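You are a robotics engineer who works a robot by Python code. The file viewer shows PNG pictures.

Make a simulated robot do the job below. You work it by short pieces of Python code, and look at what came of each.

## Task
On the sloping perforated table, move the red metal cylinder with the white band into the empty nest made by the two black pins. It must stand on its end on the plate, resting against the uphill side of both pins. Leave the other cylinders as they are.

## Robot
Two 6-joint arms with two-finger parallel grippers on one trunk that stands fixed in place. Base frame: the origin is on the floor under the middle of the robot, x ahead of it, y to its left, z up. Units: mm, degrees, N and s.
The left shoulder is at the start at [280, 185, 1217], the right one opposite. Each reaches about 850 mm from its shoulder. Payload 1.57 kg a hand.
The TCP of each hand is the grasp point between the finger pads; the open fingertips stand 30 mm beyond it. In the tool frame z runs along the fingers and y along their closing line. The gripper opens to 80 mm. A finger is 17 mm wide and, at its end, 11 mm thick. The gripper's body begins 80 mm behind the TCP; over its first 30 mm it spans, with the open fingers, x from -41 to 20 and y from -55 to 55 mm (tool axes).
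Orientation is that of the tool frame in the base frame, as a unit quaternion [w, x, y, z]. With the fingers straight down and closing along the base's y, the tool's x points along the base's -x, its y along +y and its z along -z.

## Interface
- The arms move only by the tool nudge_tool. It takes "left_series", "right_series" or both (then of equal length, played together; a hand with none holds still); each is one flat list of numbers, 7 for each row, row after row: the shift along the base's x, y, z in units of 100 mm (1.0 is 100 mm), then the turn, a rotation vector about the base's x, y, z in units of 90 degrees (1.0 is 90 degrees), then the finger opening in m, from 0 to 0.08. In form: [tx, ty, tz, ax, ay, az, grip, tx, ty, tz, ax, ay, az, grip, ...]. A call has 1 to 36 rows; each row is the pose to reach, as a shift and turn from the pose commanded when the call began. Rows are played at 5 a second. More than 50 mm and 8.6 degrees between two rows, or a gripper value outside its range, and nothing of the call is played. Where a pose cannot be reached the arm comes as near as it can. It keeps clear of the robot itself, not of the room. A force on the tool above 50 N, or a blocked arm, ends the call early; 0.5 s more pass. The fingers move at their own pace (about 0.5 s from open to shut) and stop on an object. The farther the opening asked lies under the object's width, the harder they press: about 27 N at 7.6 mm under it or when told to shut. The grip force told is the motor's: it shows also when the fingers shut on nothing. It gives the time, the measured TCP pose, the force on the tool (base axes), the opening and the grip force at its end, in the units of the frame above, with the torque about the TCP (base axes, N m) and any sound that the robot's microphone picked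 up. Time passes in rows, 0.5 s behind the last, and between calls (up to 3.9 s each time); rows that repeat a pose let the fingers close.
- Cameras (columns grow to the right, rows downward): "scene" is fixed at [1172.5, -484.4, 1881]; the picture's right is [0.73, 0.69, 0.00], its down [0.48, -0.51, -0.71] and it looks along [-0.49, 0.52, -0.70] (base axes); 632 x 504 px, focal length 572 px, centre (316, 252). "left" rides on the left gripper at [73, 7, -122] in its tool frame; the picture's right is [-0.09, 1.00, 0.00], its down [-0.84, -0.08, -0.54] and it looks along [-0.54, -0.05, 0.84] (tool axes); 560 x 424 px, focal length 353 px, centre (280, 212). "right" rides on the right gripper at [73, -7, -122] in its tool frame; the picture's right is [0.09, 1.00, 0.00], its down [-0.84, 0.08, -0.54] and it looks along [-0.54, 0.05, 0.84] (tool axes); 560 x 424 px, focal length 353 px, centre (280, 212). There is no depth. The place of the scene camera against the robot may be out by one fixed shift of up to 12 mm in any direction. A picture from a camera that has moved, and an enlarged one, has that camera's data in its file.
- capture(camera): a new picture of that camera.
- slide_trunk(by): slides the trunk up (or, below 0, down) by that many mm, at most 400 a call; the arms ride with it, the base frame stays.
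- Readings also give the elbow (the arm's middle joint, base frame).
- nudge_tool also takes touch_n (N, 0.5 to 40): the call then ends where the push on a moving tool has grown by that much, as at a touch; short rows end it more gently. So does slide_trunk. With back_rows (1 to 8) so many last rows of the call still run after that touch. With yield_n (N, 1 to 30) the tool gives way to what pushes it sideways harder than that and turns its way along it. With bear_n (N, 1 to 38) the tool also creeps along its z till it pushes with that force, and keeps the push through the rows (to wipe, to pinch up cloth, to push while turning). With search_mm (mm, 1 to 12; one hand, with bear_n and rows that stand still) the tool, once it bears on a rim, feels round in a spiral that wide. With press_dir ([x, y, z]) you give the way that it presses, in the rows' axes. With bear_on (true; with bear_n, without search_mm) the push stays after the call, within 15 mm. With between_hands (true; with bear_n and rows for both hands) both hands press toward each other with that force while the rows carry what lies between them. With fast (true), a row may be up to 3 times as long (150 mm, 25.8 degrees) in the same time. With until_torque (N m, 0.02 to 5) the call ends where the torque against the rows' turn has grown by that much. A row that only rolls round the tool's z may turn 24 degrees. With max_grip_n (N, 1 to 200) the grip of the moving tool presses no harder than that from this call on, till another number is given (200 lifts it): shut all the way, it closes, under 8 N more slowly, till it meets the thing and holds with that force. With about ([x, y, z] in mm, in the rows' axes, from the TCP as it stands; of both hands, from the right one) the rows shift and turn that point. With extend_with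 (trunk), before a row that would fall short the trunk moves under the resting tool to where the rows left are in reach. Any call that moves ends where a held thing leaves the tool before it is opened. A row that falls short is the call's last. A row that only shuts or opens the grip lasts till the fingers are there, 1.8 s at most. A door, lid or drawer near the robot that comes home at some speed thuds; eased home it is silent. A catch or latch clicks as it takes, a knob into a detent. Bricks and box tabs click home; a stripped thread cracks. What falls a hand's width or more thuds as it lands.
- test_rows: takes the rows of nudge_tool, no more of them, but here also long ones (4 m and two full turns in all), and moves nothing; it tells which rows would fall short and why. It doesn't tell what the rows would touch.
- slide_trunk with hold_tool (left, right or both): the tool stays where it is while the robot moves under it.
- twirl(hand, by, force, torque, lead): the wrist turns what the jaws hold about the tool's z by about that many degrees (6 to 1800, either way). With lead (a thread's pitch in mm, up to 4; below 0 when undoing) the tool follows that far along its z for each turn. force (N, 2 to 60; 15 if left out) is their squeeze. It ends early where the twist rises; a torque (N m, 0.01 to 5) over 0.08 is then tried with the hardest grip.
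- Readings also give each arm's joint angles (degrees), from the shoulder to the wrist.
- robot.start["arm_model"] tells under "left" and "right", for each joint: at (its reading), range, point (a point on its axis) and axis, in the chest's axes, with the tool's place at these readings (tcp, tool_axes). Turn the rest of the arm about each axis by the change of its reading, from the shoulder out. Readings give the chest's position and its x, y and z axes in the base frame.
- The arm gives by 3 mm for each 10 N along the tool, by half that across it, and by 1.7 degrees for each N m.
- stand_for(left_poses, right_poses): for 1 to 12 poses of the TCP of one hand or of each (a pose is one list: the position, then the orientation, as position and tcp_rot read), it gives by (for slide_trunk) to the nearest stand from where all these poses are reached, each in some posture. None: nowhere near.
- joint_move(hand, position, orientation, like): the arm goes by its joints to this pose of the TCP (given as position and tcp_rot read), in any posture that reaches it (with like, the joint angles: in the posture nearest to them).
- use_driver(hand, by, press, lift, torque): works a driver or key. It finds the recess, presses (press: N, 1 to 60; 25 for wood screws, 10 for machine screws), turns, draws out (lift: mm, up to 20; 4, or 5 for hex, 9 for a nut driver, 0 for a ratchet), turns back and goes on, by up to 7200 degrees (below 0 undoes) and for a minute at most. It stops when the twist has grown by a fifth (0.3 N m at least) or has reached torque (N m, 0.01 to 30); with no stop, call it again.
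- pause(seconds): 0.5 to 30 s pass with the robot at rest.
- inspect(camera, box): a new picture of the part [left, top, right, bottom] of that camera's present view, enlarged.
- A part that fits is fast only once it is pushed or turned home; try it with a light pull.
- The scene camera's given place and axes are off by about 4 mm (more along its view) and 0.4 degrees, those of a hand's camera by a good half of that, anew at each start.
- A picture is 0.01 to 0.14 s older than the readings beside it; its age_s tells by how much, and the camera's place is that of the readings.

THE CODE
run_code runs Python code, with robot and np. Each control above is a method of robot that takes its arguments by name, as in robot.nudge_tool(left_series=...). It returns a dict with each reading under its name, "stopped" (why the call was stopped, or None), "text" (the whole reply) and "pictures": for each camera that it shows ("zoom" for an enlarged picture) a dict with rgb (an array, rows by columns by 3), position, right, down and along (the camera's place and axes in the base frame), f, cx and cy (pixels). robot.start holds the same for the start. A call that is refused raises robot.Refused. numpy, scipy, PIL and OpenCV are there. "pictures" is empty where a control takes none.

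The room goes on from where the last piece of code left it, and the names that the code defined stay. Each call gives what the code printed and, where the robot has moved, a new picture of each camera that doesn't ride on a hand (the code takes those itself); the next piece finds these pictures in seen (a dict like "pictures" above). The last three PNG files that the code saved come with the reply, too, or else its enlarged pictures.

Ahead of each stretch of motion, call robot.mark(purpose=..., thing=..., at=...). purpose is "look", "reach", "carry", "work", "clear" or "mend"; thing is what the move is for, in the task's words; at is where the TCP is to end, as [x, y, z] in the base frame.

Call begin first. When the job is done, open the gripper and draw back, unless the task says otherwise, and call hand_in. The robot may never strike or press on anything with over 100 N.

Request:
begin()

```text
The code runs in /workdir/runs/start0.
time: 0.0
left_position: [585.6, 168.0, 1469.0]
left_tcp_rot: [0.0, 0.0, 1.0, 0.0]
left_force: [-0.5, 0.2, 0.4]
left_torque: [-0.01, -0.02, 0.02]
left_finger_gap: 80.2
left_grip_force: 0.0
left_joint angles: [-3.3, 3.2, 0.0, 62.9, 0.0, 113.9, 3.3]
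left_elbow: [334.5, 181.7, 1539.9]
right_position: [547.4, -269.4, 1454.0]
right_tcp_rot: [0.0, -0.001, 1.0, 0.0]
right_force: [0.0, 0.0, 0.7]
right_torque: [0.04, -0.03, 0.06]
right_finger_gap: 80.0
right_grip_force: 0.1
right_joint angles: [17.4, -3.2, 0.0, 73.5, 0.0, 109.7, -17.4]
right_elbow: [295.2, -189.4, 1547.0]
trunk travel left (down, up): [-812.0, 178.0]
chest position: [279.2, -0.3, 1217.2]
chest axes: [[1.0, -0.0002, -0.0001], [0.0002, 1.0, 0.0], [0.0001, 0.0, 1.0]]
at 0 s; pictures: scene
```

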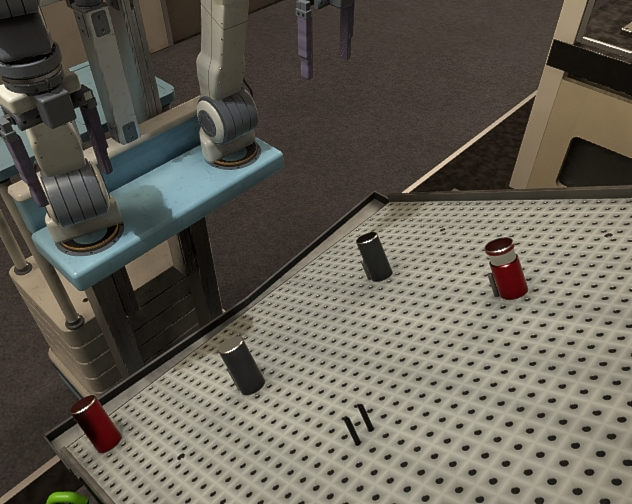

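```python
from PIL import Image
import json
print(robot.start.keys())
print(robot.start['arm_model'])
print({k:v for k,v in robot.start['pictures']['scene'].items() if k!='rgb'})
def save(p,name,scale=1):
    im=Image.fromarray(np.asarray(p['rgb']).astype(np.uint8))
    if scale!=1: im=im.resize((int(im.width*scale),int(im.height*scale)),Image.LANCZOS)
    im.save(name)
L0=robot.capture(camera='left')['pictures']['left']
R0=robot.capture(camera='right')['pictures']['right']
S0=robot.capture(camera='scene')['pictures']['scene']
save(L0,'l0.png',2);save(R0,'r0.png',2);save(S0,'s0.png',2)
for p in (L0,R0): print({k:v for k,v in p.items() if k!='rgb'})
```

```text
dict_keys(['stopped', 'text', 'time', 'left_position', 'left_tcp_rot', 'left_force', 'left_torque', 'left_finger_gap', 'left_grip_force', 'left_joint angles', 'left_elbow', 'right_position', 'right_tcp_rot', 'right_force', 'right_torque', 'right_finger_gap', 'right_grip_force', 'right_joint angles', 'right_elbow', 'trunk travel left (down, up)', 'chest position', 'chest axes', 'pictures', 'arm_model'])
{'left': {'at': [-3.33, 3.22, 0.0, 62.86, -0.03, 113.91, 3.33], 'range': [[-112.0, 112.0], [-18.0, 155.0], [0.0, 0.0], [2.0, 147.0], [-164.0, 164.0], [-115.0, 115.0], [-172.0, 172.0]], 'point': [[-0.1, 185.0, -99.9], [-0.1, 185.0, 0.1], [5.4, 184.7, 98.5], [53.7, 181.9, 326.2], [124.4, 177.8, 396.5], [305.3, 167.3, 476.8], [305.3, 167.3, 406.8]], 'axis': [[-0.0001, 0.0, 1.0], [0.058, 0.9983, 0.0], [0.0, 0.0, 0.0], [0.058, 0.9983, 0.0], [-0.9126, 0.0531, -0.4055], [0.0578, 0.9983, 0.0005], [-0.0003, -0.0005, 1.0]], 'slides': [False, False, False, False, False, False, False], 'tcp': [305.3, 167.4, 251.8], 'tool_axes': [[-1.0, -0.0003, -0.0003], [-0.0003, 1.0, 0.0005], [0.0003, 0.0005, -1.0]]}, 'right': {'at': [17.4, -3.23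, 0.0, 73.53, -0.01, 109.7, -17.39], 'range': [[-112.0, 112.0], [-18.0, 155.0], [0.0, 0.0], [2.0, 147.0], [-164.0, 164.0], [-115.0, 115.0], [-172.0, 172.0]], 'point': [[-0.1, -185.0, -99.9], [-0.1, -185.0, 0.1], [-5.4, -183.3, 98.5], [16.0, -190.0, 330.2], [88.4, -212.7, 395.1], [266.4, -268.5, 461.9], [266.4, -268.5, 391.9]], 'axis': [[0.0001, 0.0, -1.0], [0.299, 0.9543, 0.0], [0.0, 0.0, 0.0], [0.299, 0.9543, 0.0], [0.8984, -0.2815, 0.3372], [0.299, 0.9542, -0.0001], [0.0001, -0.0001, -1.0]], 'slides': [False, False, False, False, False, False, False], 'tcp': [266.4, -268.5, 236.9], 'tool_axes': [[-1.0, 0.0002, -0.0001], [0.0002, 1.0, -0.0001], [0.0001, -0.0001, -1.0]]}}
{'position': array([1172.5, -484.4, 1881. ]), 'right': array([0.7281, 0.6855, 0.    ]), 'down': array([ 0.4832, -0.5132, -0.7093]), 'along': array([-0.4862,  0.5165, -0.7049]), 'f': 572.2, 'cx': 316.0, 'cy': 252.0, 'age_s': 0.107}
{'position': array([ 515.8,  173.7, 1590.7]), 'right': array([9.110e-02, 9.959e-01, 6.000e-04]), 'down': array([ 0.8368, -0.0769,  0.542 ]), 'along': array([ 0.5397, -0.0488, -0.8404]), 'f': 353.3, 'cx': 280.0, 'cy': 212.0, 'age_s': 0.105}
{'position': array([ 476.8, -274.8, 1576.1]), 'right': array([-9.080e-02,  9.959e-01, -4.000e-04]), 'down': array([0.8375, 0.0765, 0.541 ]), 'along': array([ 0.5389,  0.0488, -0.841 ]), 'f': 353.3, 'cx': 280.0, 'cy': 212.0, 'age_s': 0.099}
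at 0 s; pictures: l0.png, r0.png, s0.png
```

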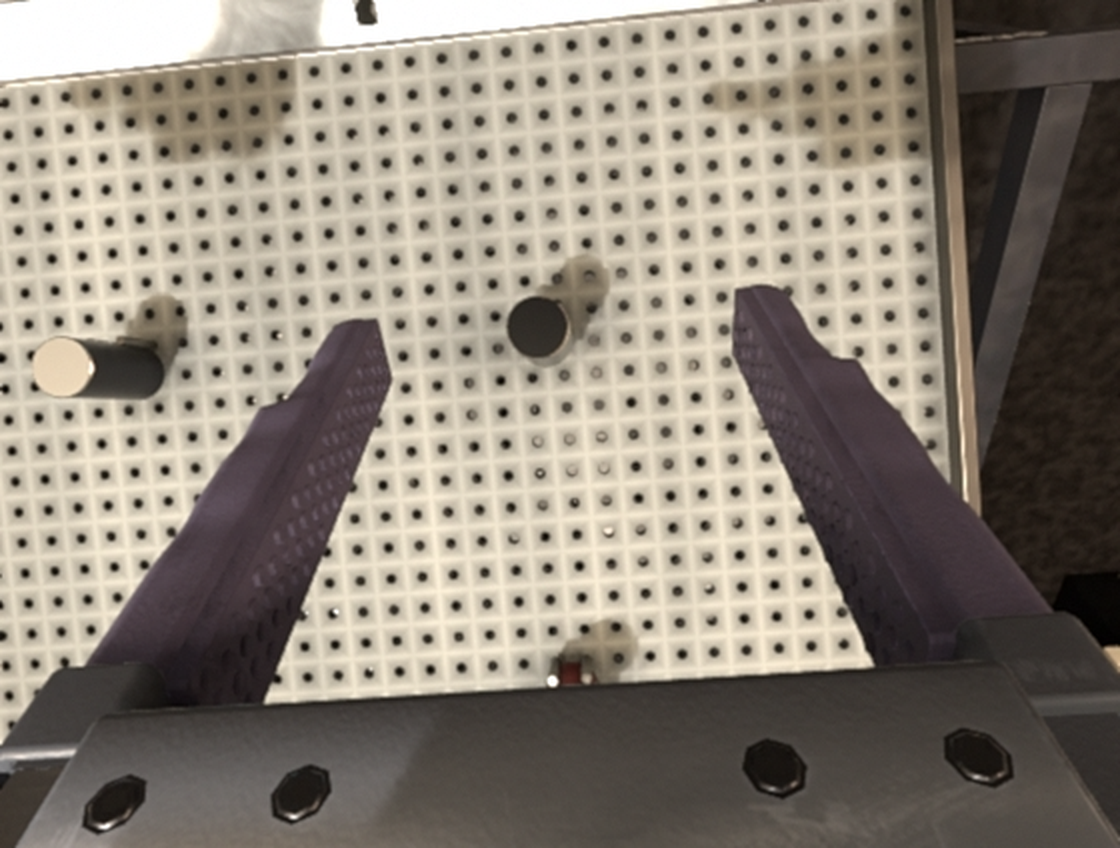

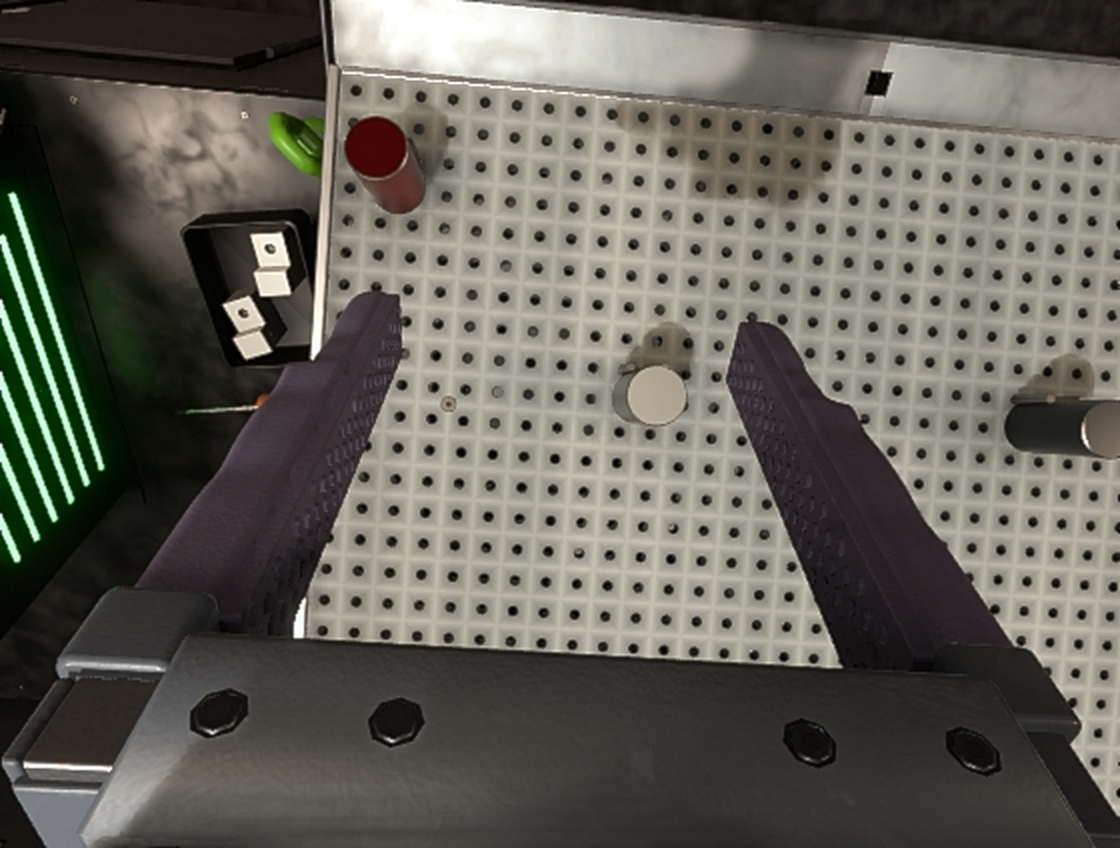

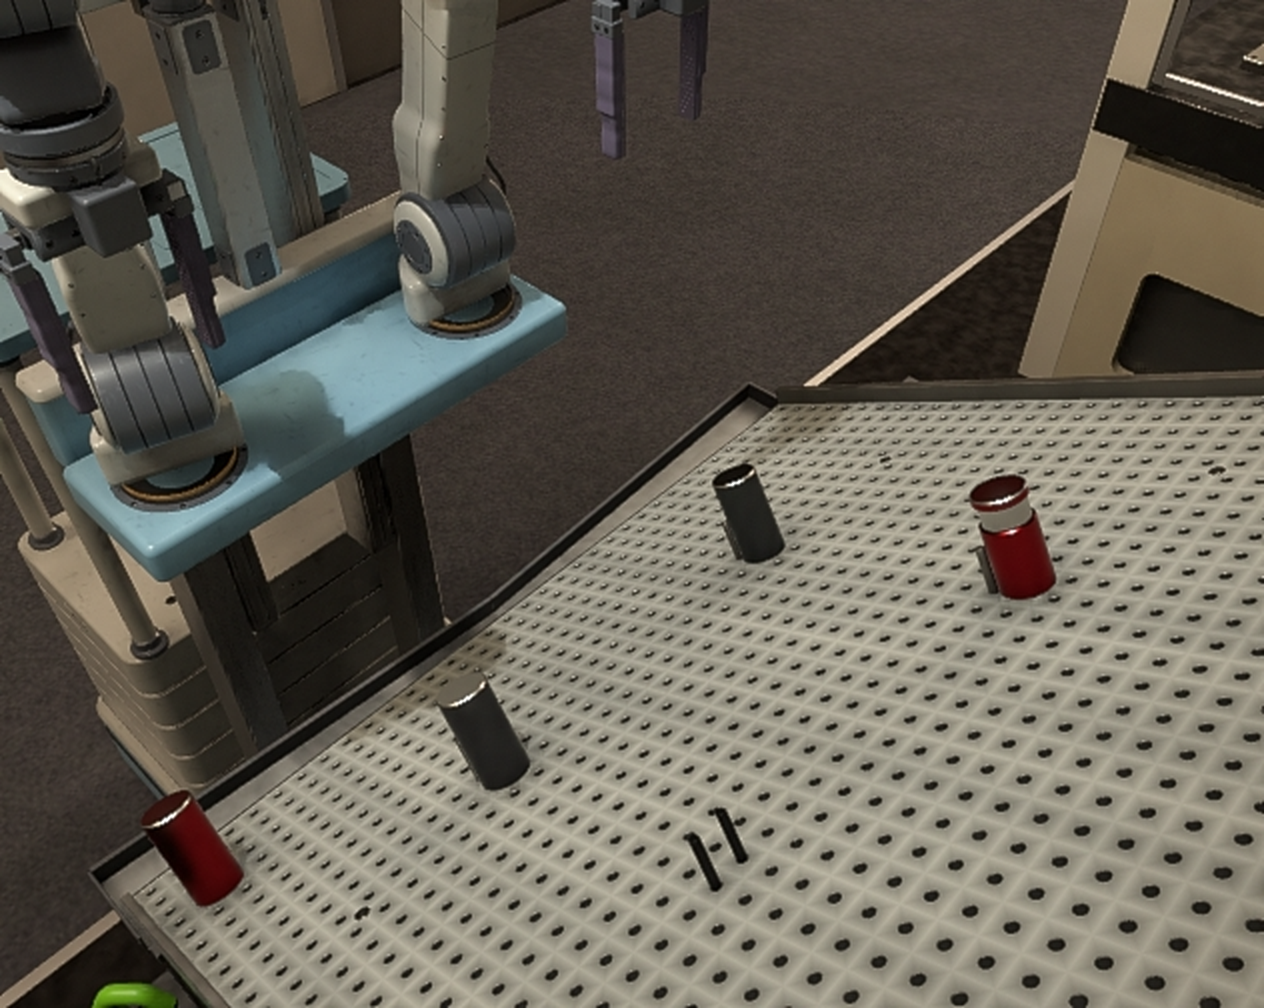

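```python
Z1=robot.inspect(camera='scene',box=[460,222,560,312])['pictures']['zoom']
Z2=robot.inspect(camera='scene',box=[310,380,410,470])['pictures']['zoom']
Z3=robot.inspect(camera='scene',box=[330,215,430,305])['pictures']['zoom']
for z in (Z1,Z2,Z3): print({k:(v if k!='rgb' else v.shape) for k,v in z.items()})
save(Z1,'z1.png',2);save(Z2,'z2.png',2);save(Z3,'z3.png',2)
```

```text
{'position': array([1172.5, -484.4, 1881. ]), 'right': array([0.7281, 0.6855, 0.    ]), 'down': array([ 0.4832, -0.5132, -0.7093]), 'along': array([-0.4862,  0.5165, -0.7049]), 'f': 3204.5, 'cx': -770.4, 'cy': 168.0, 'age_s': 0.107, 'rgb': (504, 632, 3)}
{'position': array([1172.5, -484.4, 1881. ]), 'right': array([0.7281, 0.6855, 0.    ]), 'down': array([ 0.4832, -0.5132, -0.7093]), 'along': array([-0.4862,  0.5165, -0.7049]), 'f': 3204.5, 'cx': 69.6, 'cy': -716.8, 'age_s': 0.107, 'rgb': (504, 632, 3)}
{'position': array([1172.5, -484.4, 1881. ]), 'right': array([0.7281, 0.6855, 0.    ]), 'down': array([ 0.4832, -0.5132, -0.7093]), 'along': array([-0.4862,  0.5165, -0.7049]), 'f': 3204.5, 'cx': -42.4, 'cy': 207.2, 'age_s': 0.107, 'rgb': (504, 632, 3)}
at 0 s; pictures: z1.png, z2.png, z3.png
```

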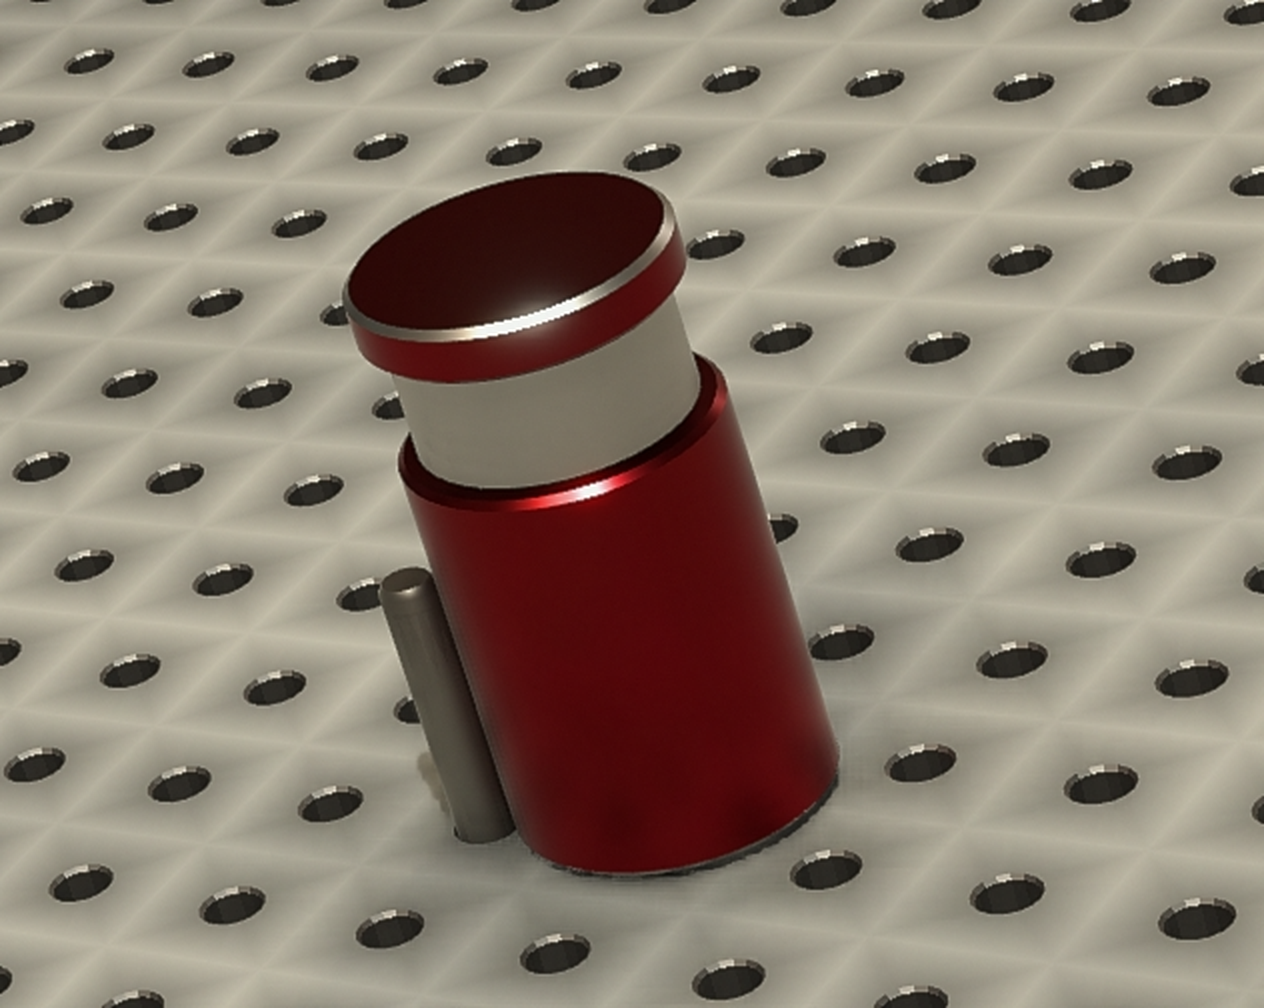

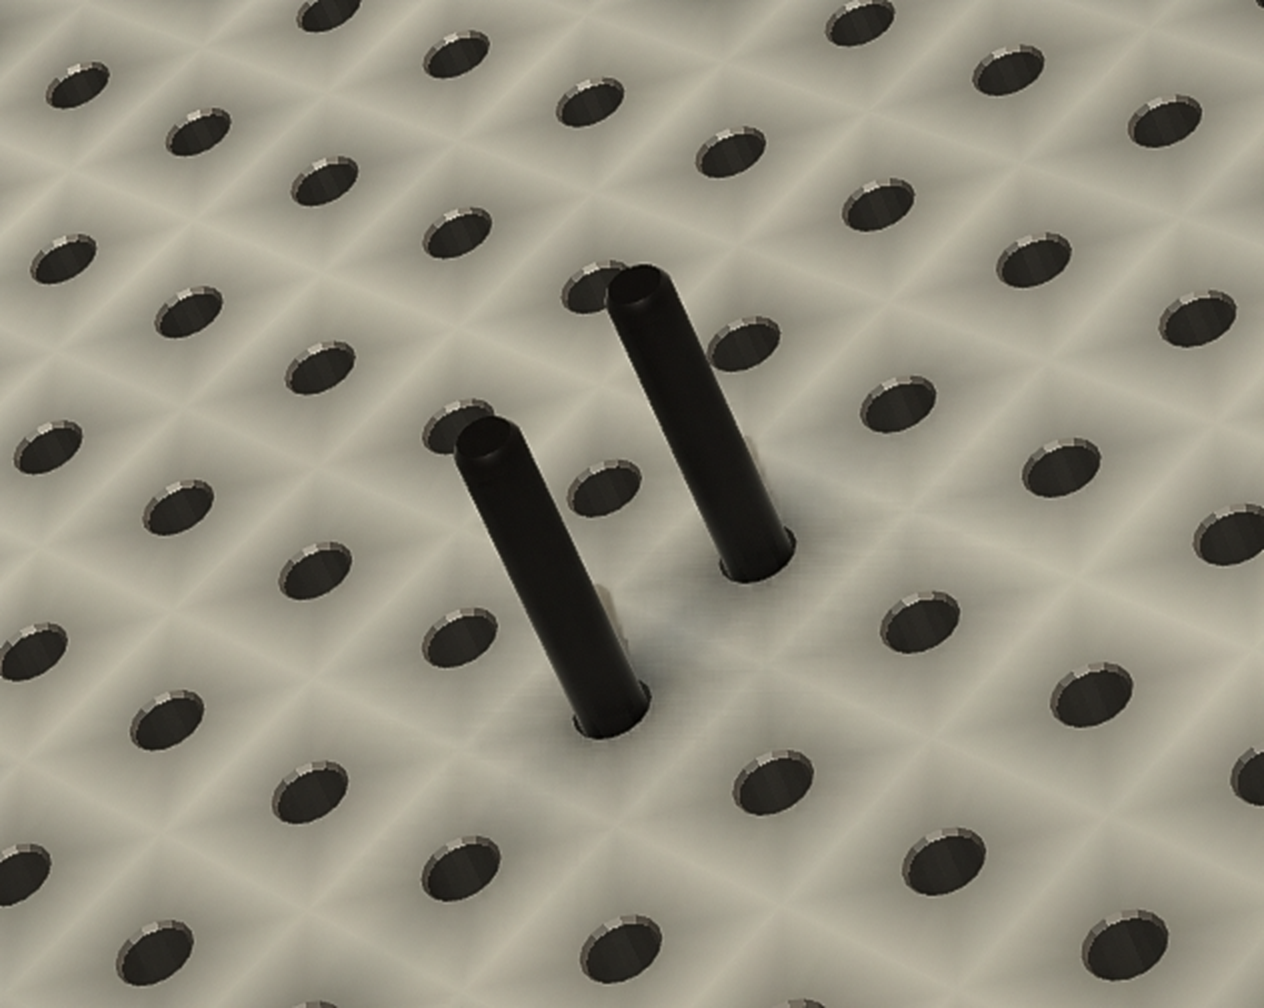

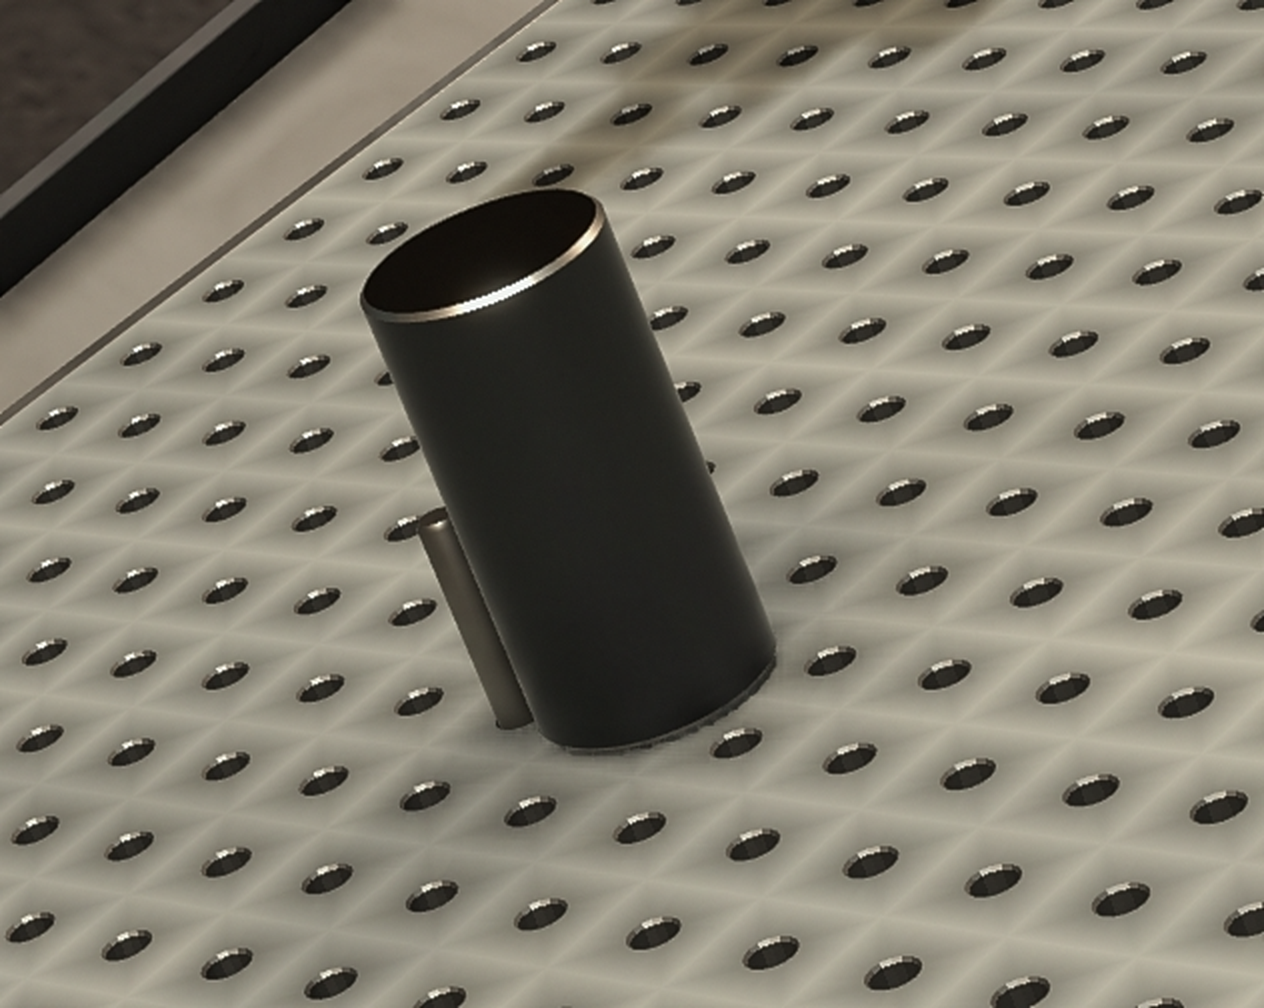

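```python
import cv2
from scipy import ndimage as ndi
from scipy.spatial import cKDTree
from scipy.optimize import least_squares
from scipy.spatial.transform import Rotation as Rot
def holes(p,s1,s2,thr):
    g=np.asarray(p['rgb']).astype(float).mean(2)
    a=ndi.gaussian_filter(g,s1); b=ndi.median_filter(g,size=int(s2))
    d=(b-a)/(b+10)
    m=(d>thr)&(b>70)
    lab,n=ndi.label(m)
    out=[]
    for i,sl in enumerate(ndi.find_objects(lab)):
        mm=lab[sl]==i+1
        h,w=mm.shape
        if max(h,w)>s2 or mm.sum()<3: continue
        if sl[0].start==0 or sl[1].start==0 or sl[0].stop==g.shape[0] or sl[1].stop==g.shape[1]: continue
        ww=(d[sl]-thr*0.8)*mm
        yy,xx=np.mgrid[sl]
        out.append([(xx*ww).sum()/ww.sum()+0.5,(yy*ww).sum()/ww.sum()+0.5])
    return np.array(out)
def Happ(H,ij):
    q=np.c_[ij,np.ones(len(ij))]@H.T
    return q[:,:2]/q[:,2:]
def grow(pts,seed,tol=0.15):
    T=cKDTree(pts)
    ij=np.array([s[0] for s in seed],float); px=np.array([pts[T.query(s[1])[1]] for s in seed])
    A=np.linalg.lstsq(np.c_[ij,np.ones(len(ij))],px,rcond=None)[0]
    H=np.vstack([A.T,[0,0,1]])
    c=ij.mean(0)
    for r in [1.6,2.6,3.6,5,7,9,12,16,22,30,50,50]:
        q=Happ(np.linalg.inv(H),pts); qi=np.round(q)
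        ok=(np.abs(q-qi).max(1)<tol)&(np.abs(qi-c).max(1)<r)
        H,_=cv2.findHomography(qi[ok],pts[ok],0)
    e=np.linalg.norm(Happ(H,qi[ok])-pts[ok],axis=1)
    print(ok.sum(),len(pts),np.median(e),e.max())
    return H,qi[ok],pts[ok]
hS=holes(S0,0.7,17,0.25); hL=holes(L0,0.7,15,0.25); hR=holes(R0,0.7,15,0.25)
def z2s(z,uv): # 2x zoom px -> scene px
    return np.array([(uv[0]/2-z['cx'])/z['f']*572.2+316,(uv[1]/2-z['cy'])/z['f']*572.2+252])
# i uphill, j toward +y ; origin = right (−y) black pin
seedS=[((1,0),z2s(Z2,(773,782))),((1,1),z2s(Z2,(920,622))),((2,0),z2s(Z2,(943,861))),((2,1),z2s(Z2,(1091,695)))]
HS,ijS,pS=grow(hS,seedS)
HL,ijL,pL=grow(hL,[((0,0),(410/2,518/2)),((0,1),(444/2,516/2)),((1,0),(418/2,546/2))] if 0 else [((0,0),(449/2,543/2)),((0,1),(481/2,540/2)),((1,0),(452/2,575/2))])
HR,ijR,pR=grow(hR,[((0,0),(520/2,518/2)),((0,1),(551/2,520/2)),((1,0),(517/2,549/2))])
def KR(p):
    K=np.array([[p['f'],0,p['cx']],[0,p['f'],p['cy']],[0,0,1]]); R=np.array([p['right'],p['down'],p['along']]); return K,R
for nm,p,H in (('S',S0,HS),('L',L0,HL),('R',R0,HR)):
    K,R=KR(p); M=R.T@np.linalg.inv(K)@H
    if M[:,2]@p['along']<0: M=-M
    a,b,t=M.T; s=(np.linalg.norm(a)+np.linalg.norm(b))/2
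    print(nm,a/s,b/s,np.cross(a,b)/s/s,t/s, a@b/s/s)
def ray(p,uv):
    d=p['along']+p['right']*(uv[0]-p['cx'])/p['f']+p['down']*(uv[1]-p['cy'])/p['f']; return np.array(p['position'],float),d/np.linalg.norm(d)
def tri(*rs):
    A=np.zeros((3,3));b=np.zeros(3)
    for o,d in rs:
        M=np.eye(3)-np.outer(d,d);A+=M;b+=M@o
    x=np.linalg.solve(A,b); return x,[np.linalg.norm(np.cross(x-o,d)) for o,d in rs]
def proj(p,X):
    K,R=KR(p); q=(np.atleast_2d(X)-p['position'])@R.T@K.T; return q[:,:2]/q[:,2:]
print(tri(ray(Z3,(482/2,252/2)),ray(L0,(537/2,326/2))))
print(tri(ray(S0,(462/2,692/2)),ray(L0,(62/2,367/2)),ray(R0,(657/2,395/2))))
```

```text
714 778 0.0781205753751949 1.535509136872087
489 526 0.09034541535129706 2.700286029461914
397 444 0.08703265077884839 2.3519199415339664
S [ 0.86100564 -0.00095386  0.50871359] [-3.59278807e-04  9.99935686e-01  2.71375882e-03] [-0.50868346 -0.00251933  0.86094992] [ -7.56826391  11.05738856 -26.34592765] 0.00011738607175723457
L [8.60898986e-01 4.50033793e-04 5.08802220e-01] [ 0.0014278   0.9999831  -0.00219128] [-0.50879461  0.00261294  0.86088379] [ 14.90343034  -4.81223443 -16.72007448] 0.0005642836569149855
R [0.86092925 0.00572526 0.50801631] [-0.00421062  1.00033045 -0.00299587] [-5.08201331e-01  4.40173024e-04  8.61237853e-01] [ 14.89070325   0.04866324 -17.43030135] 0.0005801598576399376
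(array([ 714.82131886,  139.46817979, 1155.9052006 ]), [np.float64(1.0118848926291786), np.float64(1.0118848926293385)])
(array([ 716.26599654, -189.91368973, 1156.13833493]), [np.float64(2.920155374871918), np.float64(1.7086069090703218), np.float64(3.7813688546693953)])
at 0 s; pictures: none, as the robot has not moved
```

```python
dec={}
for nm,p,H in (('S',S0,HS),('L',L0,HL),('R',R0,HR)):
    K,R=KR(p); M=R.T@np.linalg.inv(K)@H
    if M[:,2]@p['along']<0: M=-M
    a,b,t=M.T; s=(np.linalg.norm(a)+np.linalg.norm(b))/2
    dec[nm]=(a/s,b/s,t/s,p['position'])
u0=np.array([.8609,0,.5087]);v0=np.array([0,1.,0]);n0=np.cross(u0,v0)
A=np.array([[dec[k][2]@n0,-1] for k in dec]);b=np.array([-dec[k][3]@n0 for k in dec])
print(np.linalg.lstsq(A,b,rcond=None))
for pitch in (24.5,25,25.4,26):
    print(pitch)
    O={k:dec[k][3]+pitch*dec[k][2] for k in dec}
    for k in dec: print(k,O[k].round(1),((O[k]-O['S'])@u0/pitch).round(2),((O[k]-O['S'])@v0/pitch).round(2),(O[k]@n0).round(1))
print(ijS.min(0),ijS.max(0),ijL.min(0),ijL.max(0),ijR.min(0),ijR.max(0))
Hi=np.linalg.inv(HS)
print('red pin',Happ(Hi,[z2s(Z1,(485,828))]),'grey pin',Happ(Hi,[z2s(Z3,(516,718))]))
```

```text
(array([ 25.16218369, 549.76501041]), array([32.34720962]), np.int32(2), array([36.74797675,  0.13417573]))
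24.5
S [ 987.1 -213.5 1235.5] 0.0 0.0 561.5
L [ 880.9   55.8 1181.1] -4.86 10.99 568.6
R [ 841.6 -273.6 1149.1] -6.91 -2.45 561.1
25
S [ 983.3 -208.  1222.4] 0.0 0.0 552.1
L [ 888.4   53.4 1172.7] -4.28 10.45 557.7
R [ 849.1 -273.6 1140.3] -6.29 -2.62 549.8
25.4
S [ 980.3 -203.5 1211.8] 0.0 0.0 544.6
L [ 894.3   51.5 1166. ] -3.83 10.04 548.9
R [ 855.  -273.6 1133.4] -5.82 -2.76 540.8
26
S [ 975.7 -196.9 1196. ] 0.0 0.0 533.3
L [ 903.3   48.6 1156. ] -3.18 9.44 535.7
R [ 864.  -273.5 1122.9] -5.13 -2.95 527.2
[-19.  -9.] [11. 29.] [-15. -15.] [ 7. 15.] [-13.  -9.] [ 7. 20.]
red pin [[-0.01947268 12.99121475]] grey pin [[-11.04109692  12.98981753]]
at 0 s; pictures: none, as the robot has not moved
```

```python
obs=[('S',S0,ijS,pS),('L',L0,ijL+[-4,10],pL),('R',R0,ijR+[-6,-3],pR)]
def corr(p,c):
    # c: shift(3) & rotation(3, deg) in camera axes
    K,R=KR(p); q=dict(p)
    U,_,Vt=np.linalg.svd(R); R=U@Vt
    q['position']=np.array(p['position'])+R.T@c[:3]
    R2=Rot.from_rotvec(np.radians(c[3:])).as_matrix().T@R
    q['right'],q['down'],q['along']=R2
    return q
def BA(obs,pitch=None,verbose=True):
    def unpack(x):
        Rp=Rot.from_rotvec(np.radians(x[3:6])).as_matrix()@np.c_[u0,v0,n0]
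        Rp/=np.linalg.norm(Rp,axis=0)
        return x[:3],Rp,(pitch or x[6]),{'S':x[7:13],'L':x[13:19],'R':x[19:25]}
    def res(x):
        O,Rp,pt,C=unpack(x); r=[]
        for m,(k,p,ij,px) in enumerate(obs):
            X=O+pt*ij@Rp[:,:2].T
            e=x[25+6*m:31+6*m]
            d=((proj(corr(p,C[k]+e),X)-px)/0.15).ravel()
            r.append(np.sign(d)*np.sqrt(2*np.log1p(d*d/2)))
            r.append(e/np.array([.3,.3,.3,.04,.04,.04])*(100 if k=='S' else 1))
        r.append(C['S']/np.array([6,6,8,.3,.3,.3])); r.append(C['L']/np.array([1.8,1.8,2.5,.2,.2,.2])); r.append(C['R']/np.array([1.8,1.8,2.5,.2,.2,.2]))
        r.append([(x[6]-25.2)/2])
        return np.concatenate(r)
    x0=np.r_[982,-205,1217,0,0,0,25.2,np.zeros(18+6*len(obs))]
    def res0(x):
        O,Rp,pt,C=unpack(x); r=[]
        for m,(k,p,ij,px) in enumerate(obs):
            r.append(((proj(corr(p,C[k]),O+pt*ij@Rp[:,:2].T)-px)/1).ravel())
        r.append(x[7:]/3); r.append([(x[6]-25.2)/2])
        return np.concatenate(r)
    s=least_squares(res0,x0); s=least_squares(res,s.x)
    O,Rp,pt,C=unpack(s.x)
    if verbose:
        print('cost',round(s.cost,1),'prior',(s.fun[-19:]**2).sum().round(1),'O',O.round(1),'pitch',round(pt,3)); print(Rp.T.round(4)); print({k:v.round(2) for k,v in C.items()})
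        print('sd',np.sqrt(np.diag(np.linalg.inv(s.jac.T@s.jac)))[:7].round(2))
    return O,Rp,pt,C
for pt in (None,25,25.4): out=BA(obs,pt)
```

```text
cost 726.9 prior 8.6 O [ 981.7 -198.7 1215.9] pitch 25.265
[[ 8.610e-01  7.000e-04  5.087e-01]
 [-1.000e-03  1.000e+00  2.000e-04]
 [-5.087e-01 -7.000e-04  8.610e-01]]
{'S': array([ 6.07, -4.62,  3.12, -0.1 , -0.09,  0.04]), 'L': array([ 0.07, -0.47,  3.63, -0.01,  0.19, -0.03]), 'R': array([-0.63,  0.28, -3.51, -0.  ,  0.02,  0.24])}
sd [2.77 1.93 2.53 0.12 0.13 0.12 0.12]
cost 729.2 prior 13.1 O [ 977.  -197.2 1219.5] pitch 25
[[ 8.610e-01  7.000e-04  5.086e-01]
 [-1.000e-03  1.000e+00  3.000e-04]
 [-5.086e-01 -8.000e-04  8.610e-01]]
{'S': array([ 4.18, -7.72, 10.99, -0.09, -0.1 ,  0.04]), 'L': array([-2.3 , -0.28,  3.92,  0.  ,  0.19, -0.03]), 'R': array([ 1.48,  0.86, -3.04,  0.01,  0.03,  0.24])}
sd [1.67 1.8  1.88 0.12 0.13 0.12 2.  ]
cost 727.5 prior 9.9 O [ 984.2 -199.4 1214. ] pitch 25.4
[[ 8.609e-01  7.000e-04  5.087e-01]
 [-9.000e-04  1.000e+00  2.000e-04]
 [-5.087e-01 -7.000e-04  8.609e-01]]
{'S': array([ 7.03, -3.03, -0.9 , -0.1 , -0.09,  0.04]), 'L': array([ 1.29, -0.57,  3.49, -0.01,  0.19, -0.03]), 'R': array([-1.71, -0.02, -3.75, -0.  ,  0.02,  0.24])}
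sd [1.68 1.81 1.88 0.12 0.13 0.12 2.  ]
at 0 s; pictures: none, as the robot has not moved
```

```python
O,Rp,pt,C=BA(obs,None,False)
u,v,n=Rp.T
def W(a,b,c=0): return O+a*u+b*v+c*n
def Pl(X): return (np.asarray(X)-O)@Rp
Z1c=corr(Z1,C['S']);Z2c=corr(Z2,C['S'])
def circ(c,r,N=720):
    t=np.linspace(0,2*np.pi,N); return W(*c)+r*(np.outer(np.cos(t),u)+np.outer(np.sin(t),v))
def dcirc(cam,c,r,uv):
    q=proj(cam,circ(c,r,3000)); return cKDTree(q).query(np.array(uv)/2)[0]
def dside(cam,c,uv):
    o,d=ray(cam,np.array(uv)/2); m=np.cross(d,n); m/=np.linalg.norm(m); return (W(c[0],c[1])-o)@m
# pins
print('pin r',[dside(Z2c,(0,0),q).round(2) for q in [(455,465),(577,722),(524,435),(646,700)]])
print('pin r',[dside(Z1c,(0,13*pt),q).round(2) for q in [(381,600),(456,830),(431,580),(510,815)]])
for h in (30,33,36,39,42): print(h,proj(Z2c,W(0,0,h))*2,proj(Z1c,W(0,13*pt,h))*2)
sides=[(402,480),(352,332),(684,243),(725,385),(836,742),(520,830)]
rp=3.1
def f(x): return [abs(dside(Z1c,(x[0],13.5*pt),q))-x[1] for q in sides]
s=least_squares(f,[22,22]); print(s.x,s.fun, 'expected a',np.sqrt((s.x[1]+rp)**2-(pt/2)**2))
ca,rc=s.x
for nm,pts,r in (('top',[(350,295),(450,329),(570,173),(664,208),(600,284),(450,199)],None),('bottom',[(620,872),(700,865),(800,818)],rc),('cap lower',[(450,382),(560,366),(650,316)],rc),('body upper',[(500,511),(600,497),(690,448)],rc),('neck low',[(490,488),(600,471),(680,422),(700,382),(413,445)],None)):
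    s=least_squares(lambda x:dcirc(Z1c,(ca,13.5*pt,x[0]),r or x[1],pts),[{'top':80,'bottom':0,'cap lower':75}.get(nm,55),rc-1]); print(nm,s.x.round(1),s.fun.round(1))
```

```text
pin r [np.float64(4.13), np.float64(4.09), np.float64(-3.98), np.float64(-3.8)]
pin r [np.float64(4.61), np.float64(4.26), np.float64(-2.34), np.float64(-3.11)]
30 [[517.53462519 507.95506599]] [[431.79440334 643.46642136]]
33 [[507.82305667 487.30228171]] [[425.98241432 624.80937044]]
36 [[498.08117113 466.58502475]] [[420.15583867 606.10549498]]
39 [[488.30882638 445.80299272]] [[414.3146214  587.35461849]]
42 [[478.50587935 424.95588137]] [[408.45870724 568.55656358]]
[20.78159217 21.24875382] [ 0.22900459  0.7249317  -0.37093382 -0.33923767  0.70904459 -0.95280939] expected a 20.81549894985166
top [85.6 20.1] [3.  0.5 0.9 1.5 2.  0.7]
bottom [ 1.4 20.2] [1.4 0.4 1. ]
cap lower [78.4 20.2] [0.7 1.  1.8]
body upper [58.6 20.2] [0.1 1.  1.1]
neck low [60.6 18.5] [1.  0.8 1.1 1.6 1.5]
at 0 s; pictures: none, as the robot has not moved
```

```python
from PIL import ImageDraw
sets={'top':[(350,295),(450,329),(570,173),(664,208),(600,284),(450,199)],'bot':[(620,872),(700,865),(800,818)],'cap':[(450,382),(560,366),(650,316)],'body':[(500,511),(600,497),(690,448)],'neck':[(490,488),(600,471),(680,422),(700,382),(413,445)]}
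def f(x):
    a,b,r,ht,rt,hc,hb,hn,rn=x
    return np.r_[[8*(abs(dside(Z1c,(a,b),q))-r)/2 for q in sides],dcirc(Z1c,(a,b,ht),rt,sets['top']),dcirc(Z1c,(a,b,1),r,sets['bot']),dcirc(Z1c,(a,b,hc),r,sets['cap']),dcirc(Z1c,(a,b,hb),r,sets['body']),dcirc(Z1c,(a,b,hn),rn,sets['neck'])]
s=least_squares(f,[21,13.5*pt,21.2,85,20,78,58,60,18]);print(s.x.round(1),13.5*pt,s.fun.round(1))
def overlay(p,cam,curves,name,sc=2):
    im=Image.fromarray(np.asarray(p['rgb']).astype(np.uint8)); im=im.resize((im.width*sc,im.height*sc),Image.LANCZOS); d=ImageDraw.Draw(im)
    for c in curves:
        for q in proj(cam,c)*sc: d.ellipse([q[0]-1,q[1]-1,q[0]+1,q[1]+1],fill=(0,255,0))
    im.save(name)
a,b,r,ht,rt,hc,hb,hn,rn=s.x
overlay(Z1,Z1c,[circ((a,b,h),rr,90) for h,rr in ((0,r),(ht,rt),(hc,r),(hb,r),(hn,rn))]+[circ((0,j*pt,h),4,20) for j in (13,14) for h in (0,40)],'o1.png')
print('src',W(a,b,0),W(a,b,ht),'dst',W(a,pt/2,0),W(a,pt/2,ht))
def quat(R): q=Rot.from_matrix(R).as_quat(); return [q[3],q[0],q[1],q[2]]
def mat(q): return Rot.from_quat([q[1],q[2],q[3],q[0]]).as_matrix()
Rg=np.c_[-u,v,-n]
for h in (65,):
    poses=[list(W(a,bb,hh))+quat(Rg) for bb in (b,pt/2) for hh in (h,h+70)]
    print(np.round(poses,2))
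    print(robot.stand_for(left_poses=poses)['text']); print(robot.stand_for(right_poses=poses)['text'])
```

```text
[ 20.3 341.4  21.3  85.3  20.1  78.1  58.2  60.2  18.5] 341.07403743496485 [ 0.1  2.1 -0.6 -0.5  3.7 -4.6  2.2  0.3  0.8  0.6  1.8  0.8  1.7  0.4
  1.3  0.4  1.   1.5  0.3  1.   0.8  0.5  0.6  0.8  0.8  0.8]
src [ 998.85151956  142.73961802 1226.26237352] [ 955.46106696  142.67892149 1299.70159751] dst [ 999.1735184  -186.02053881 1226.18090583] [ 955.7830658  -186.08123534 1299.62012982]
[[ 9.65790e+02  1.42690e+02  1.28222e+03  2.60000e-01 -0.00000e+00
   9.60000e-01  0.00000e+00]
 [ 9.30180e+02  1.42640e+02  1.34249e+03  2.60000e-01 -0.00000e+00
   9.60000e-01  0.00000e+00]
 [ 9.66110e+02 -1.86070e+02  1.28214e+03  2.60000e-01 -0.00000e+00
   9.60000e-01  0.00000e+00]
 [ 9.30500e+02 -1.86120e+02  1.34241e+03  2.60000e-01 -0.00000e+00
   9.60000e-01  0.00000e+00]]
by: None
by: None
at 0 s; pictures: scene, o1.png
```

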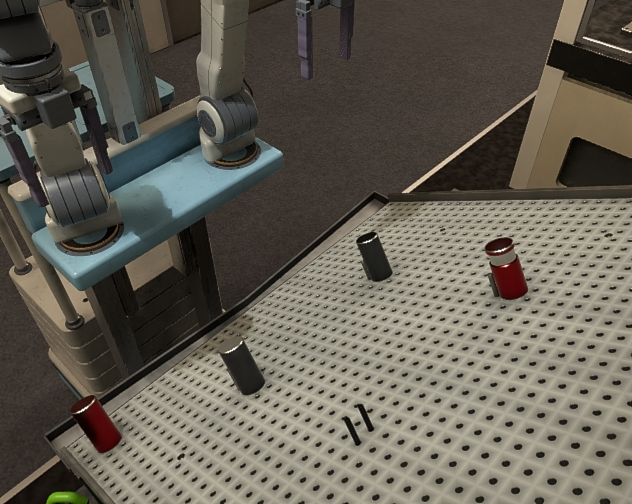

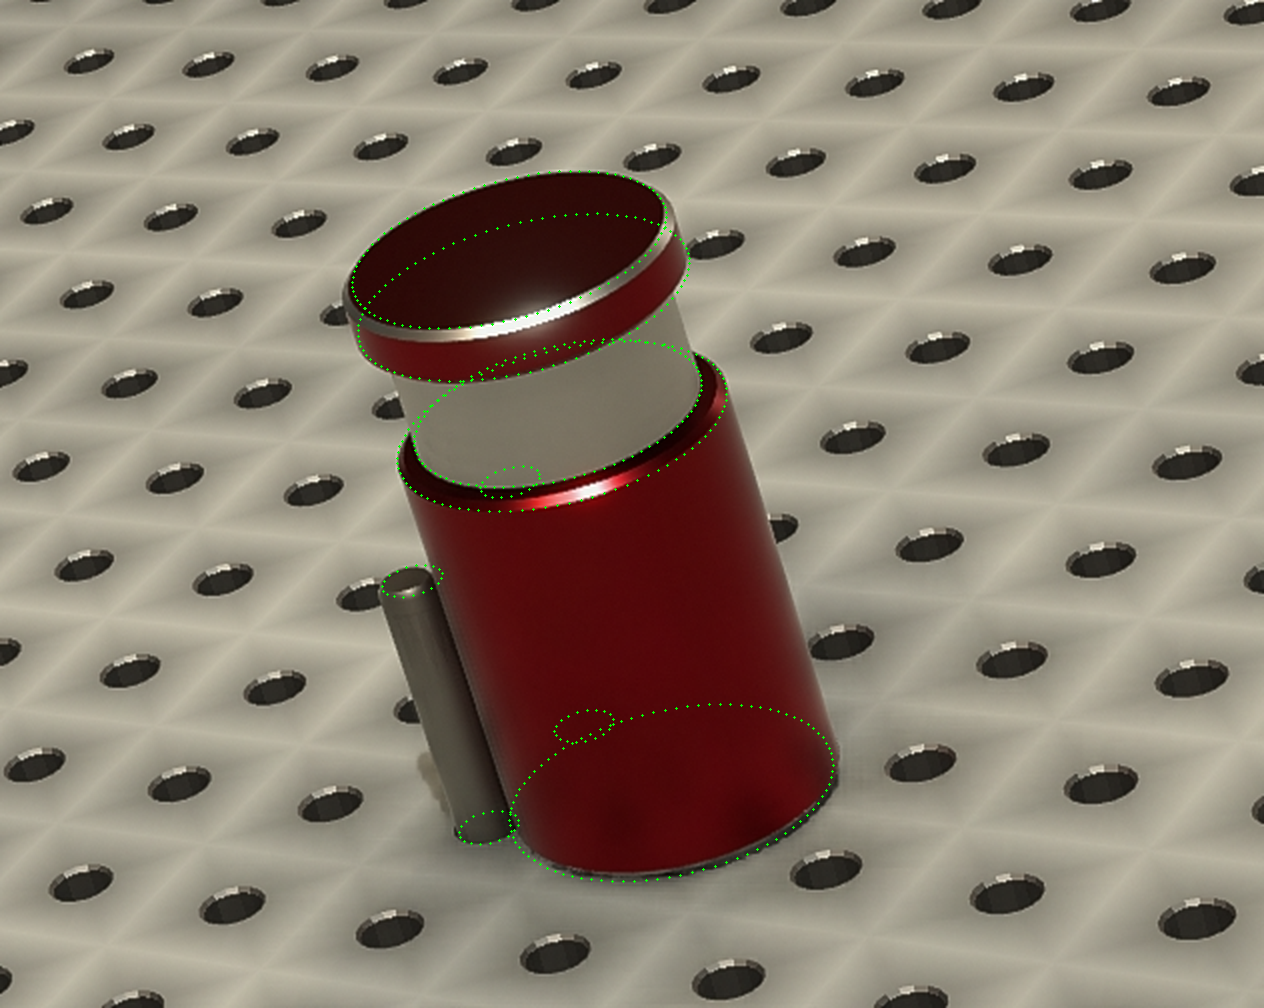

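```python
AM=robot.start['arm_model']; chest=np.array(robot.start['chest position'])
JI=[0,1,3,4,5,6]
def FK(h,q,dz=0,allpts=False):
    m=AM[h]; R=np.eye(3); t=np.zeros(3); pts=[]
    for k,j in enumerate(JI):
        ax=np.array(m['axis'][j]); ax/=np.linalg.norm(ax); p=np.array(m['point'][j])
        pts.append(R@p+t+chest+[0,0,dz])
        Rj=Rot.from_rotvec(ax*np.radians(q[k]-m['at'][j])).as_matrix()
        t=t+R@(p-Rj@p); R=R@Rj
    P=R@np.array(m['tcp'])+t+chest+[0,0,dz]; Rt=R@np.array(m['tool_axes']).T
    return (P,Rt,pts) if allpts else (P,Rt)
def IK(h,P,R,q0,dz=0):
    m=AM[h]; lo=[m['range'][j][0] for j in JI]; hi=[m['range'][j][1] for j in JI]
    def f(q):
        p,r=FK(h,q,dz); return np.r_[p-P,200*Rot.from_matrix(r@R.T).as_rotvec()]
    s=least_squares(f,np.clip(q0,np.array(lo)+.1,np.array(hi)-.1),bounds=(lo,hi),max_nfev=60); return s.x,np.linalg.norm(s.fun)
def Rgr(th,ps): return Rot.from_rotvec(n*np.radians(ps)).as_matrix()@Rot.from_rotvec(-v*np.radians(th)).as_matrix()@Rg
ca,cb=20.6,13.5*pt
np.set_printoptions(suppress=True,linewidth=200)
for h,sg in (('right',1),('left',-1)):
  for dz in (0,):
    for th in (30,35,40,50):
      for ps in (0,20,35):
        R=Rgr(th,sg*ps); out=[]
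        for bb in (cb,pt/2):
          for hh in (45,100):
            q,e=IK(h,W(ca,bb,hh),R,[0,55,45,0,25,0],dz); out.append(f"{q[2]:.0f},{q[3]:.0f},{q[4]:.0f} e{e:.0f}")
        print(h,dz,th,ps,' | '.join(out))
```

```text
right 0 30 0 27,-44,43 e0 | 37,-45,44 e0 | 78,2,5 e0 | 82,1,9 e0
right 0 30 20 41,-33,30 e0 | 47,-33,32 e0 | 76,58,16 e0 | 79,48,19 e0
right 0 30 35 41,-13,28 e0 | 47,-14,30 e0 | 70,56,28 e0 | 73,51,30 e0
right 0 35 0 39,-58,36 e0 | 46,-58,38 e0 | 83,-2,-4 e0 | 86,25,0 e0
right 0 35 20 50,-48,21 e0 | 55,-46,23 e0 | 80,89,16 e0 | 83,75,17 e0
right 0 35 35 50,-14,17 e0 | 55,-16,19 e0 | 73,73,28 e0 | 77,67,29 e0
right 0 40 0 47,-74,33 e0 | 53,-72,35 e0 | 87,-1,-13 e0 | 90,-1,-9 e0
right 0 40 20 57,-75,15 e0 | 62,-69,17 e0 | 83,113,20 e0 | 87,102,19 e0
right 0 40 35 57,-16,7 e0 | 62,-19,10 e0 | 76,88,30 e0 | 80,82,31 e0
right 0 50 0 55,76,-35 e0 | 61,-100,36 e0 | 92,-0,-30 e0 | 97,-0,-26 e0
right 0 50 20 65,44,-19 e0 | 71,52,-19 e0 | 88,-44,-33 e0 | 93,131,31 e0
right 0 50 35 65,-13,-11 e0 | 71,-8,-9 e0 | 80,108,39 e0 | 85,104,39 e0
left 0 30 0 78,-38,7 e0 | 81,-25,11 e0 | 13,-42,48 e14 | 13,-41,53 e8
left 0 30 20 76,50,12 e0 | 79,38,15 e0 | 13,-28,43 e3 | 27,-30,42 e0
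left 0 30 35 71,53,24 e0 | 75,47,26 e0 | 13,-13,42 e1 | 29,-16,39 e0
left 0 35 0 82,52,-6 e0 | 86,-82,5 e0 | 13,-49,46 e6 | 17,-48,50 e0
left 0 35 20 81,93,11 e0 | 84,73,12 e0 | 34,-41,29 e0 | 42,-42,31 e0
left 0 35 35 75,74,23 e0 | 79,66,25 e0 | 36,-18,25 e0 | 43,-20,26 e0
left 0 40 0 86,21,-13 e0 | 90,32,-10 e0 | 20,-59,42 e0 | 35,-63,42 e0
left 0 40 20 84,124,16 e0 | 88,111,14 e0 | 44,-61,21 e0 | 50,-59,23 e0
left 0 40 35 78,92,26 e0 | 82,84,26 e0 | 46,-25,13 e0 | 52,-27,15 e0
left 0 50 0 91,10,-30 e0 | 96,12,-26 e0 | 38,-91,37 e0 | 48,-90,39 e0
left 0 50 20 89,-35,-30 e0 | 94,-39,-28 e0 | 55,63,-19 e0 | 61,69,-20 e0
left 0 50 35 82,114,36 e0 | 87,109,35 e0 | 57,14,-7 e0 | 63,32,-6 e0
at 0 s; pictures: none, as the robot has not moved
```

```python
RG=Rgr(30,20); HG=48
G=W(ca,cb,HG); PRE=G+82*n
cmdP=np.array(robot.start['right_position']); cmdR=mat(robot.start['right_tcp_rot'])
def rows(poses,P0,R0_):
    out=[]
    for P,R,g in poses: out+=list((P-P0)/100)+list(np.degrees(Rot.from_matrix(R@R0_.T).as_rotvec())/90)+[g]
    return [float(x) for x in out]
def ss(t): return t*t*(3-2*t)
def slerp(Ra,Rb,s): return Rot.from_rotvec(Rot.from_matrix(Rb@Ra.T).as_rotvec()*s).as_matrix()@Ra
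def bez(cp,s):
    cp=[np.array(c,float) for c in cp]
    while len(cp)>1: cp=[(1-s)*a+s*b for a,b in zip(cp[:-1],cp[1:])]
    return cp[0]
def along(cp,N):
    T=np.linspace(0,1,400); X=np.array([bez(cp,t) for t in T]); L=np.r_[0,np.cumsum(np.linalg.norm(np.diff(X,axis=0),axis=1))]
    return [bez(cp,np.interp(ss(k/N)*L[-1],L,T)) for k in range(1,N+1)]
N=22
path=along([cmdP,np.array([830,-20,1430]),PRE],N)
app=[(P,slerp(cmdR,RG,ss((k+1)/N)),0.08) for k,P in enumerate(path)]
q=np.array(AM['right']['at'])[JI]
lf=np.array([[585,y,z] for y in (117,) for z in np.arange(1439,1560,10)]+[[x,113,z] for x in (565,626) for z in np.arange(1549,1700,10)])
def segd(a,b,X):
    t=np.clip((X-a)@(b-a)/((b-a)@(b-a)),0,1); return np.linalg.norm(X-(a+t[:,None]*(b-a)),axis=1).min()
for P,R,g in app:
    q,e=IK('right',P,R,q); p_,r_,pts=FK('right',q,0,True)
    print(P.round(),q.round(),round(e),round(min(segd(pts[2],pts[3],lf),segd(pts[3],pts[4],lf),segd(pts[4],p_,lf))),Pl(P).round())
print(robot.test_rows(right_series=rows(app+[(G,RG,.08),(G+55*n,RG,.08),(W(ca,pt/2,HG+55),RG,.08),(W(ca+5,pt/2,HG),RG,.08)],cmdP,cmdR))['text'])
```

```text
[ 550. -267. 1454.] [ 17.  -3.  73.   0. 109. -17.] 0 368 [-251.  -68.  424.]
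[ 558. -260. 1453.] [ 15.  -3.  73.   0. 108. -16.] 0 364 [-245.  -61.  420.]
[ 569. -250. 1452.] [ 13.  -2.  73.   1. 106. -14.] 0 355 [-235.  -51.  413.]
[ 585. -236. 1450.] [ 10.  -2.  73.   1. 104. -12.] 0 344 [-222.  -37.  404.]
[ 604. -219. 1448.] [  7.  -1.  73.   1. 100.  -9.] 0 329 [-207.  -20.  392.]
[ 626. -199. 1446.] [ 3.  0. 72.  1. 96. -7.] 0 312 [-190.    0.  379.]
[ 650. -176. 1442.] [-1.  2. 72.  0. 92. -4.] 0 291 [-171.   23.  364.]
[ 675. -152. 1438.] [-5.  4. 72. -1. 87. -1.] 0 267 [-151.   47.  347.]
[ 702. -126. 1433.] [-9.  6. 71. -2. 81.  1.] 0 244 [-130.   73.  329.]
[ 730.  -99. 1428.] [-13.   8.  70.  -4.  76.   3.] 0 220 [-109.  100.  310.]
[ 757.  -71. 1421.] [-16.  11.  69.  -6.  70.   5.] 0 196 [-89. 128. 291.]
[ 784.  -43. 1414.] [-19.  14.  68.  -8.  64.   8.] 0 173 [-70. 156. 271.]
[ 809.  -15. 1405.] [-21.  18.  66. -10.  59.  10.] 0 152 [-52. 183. 251.]
[ 834.   12. 1396.] [-24.  22.  65. -13.  54.  12.] 0 135 [-36. 211. 231.]
[ 856.   38. 1387.] [-26.  25.  62. -16.  49.  14.] 0 120 [-21. 237. 211.]
[ 876.   62. 1377.] [-27.  29.  60. -19.  45.  17.] 0 109 [ -9. 261. 193.]
[ 893.   85. 1368.] [-29.  33.  57. -23.  42.  19.] 0 104 [  1. 283. 176.]
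[ 907.  104. 1359.] [-30.  36.  55. -26.  39.  22.] 0 104 [  8. 303. 161.]
[ 918.  120. 1350.] [-31.  39.  52. -28.  37.  24.] 0 104 [ 14. 319. 148.]
[ 926.  132. 1344.] [-31.  42.  50. -31.  35.  25.] 0 99 [ 18. 331. 138.]
[ 931.  140. 1340.] [-32.  43.  49. -32.  34.  26.] 0 96 [ 20. 338. 132.]
[ 933.  142. 1338.] [-32.  44.  48. -32.  34.  27.] 0 95 [ 21. 341. 130.]
every row is in reach
at 0 s; pictures: scene
```

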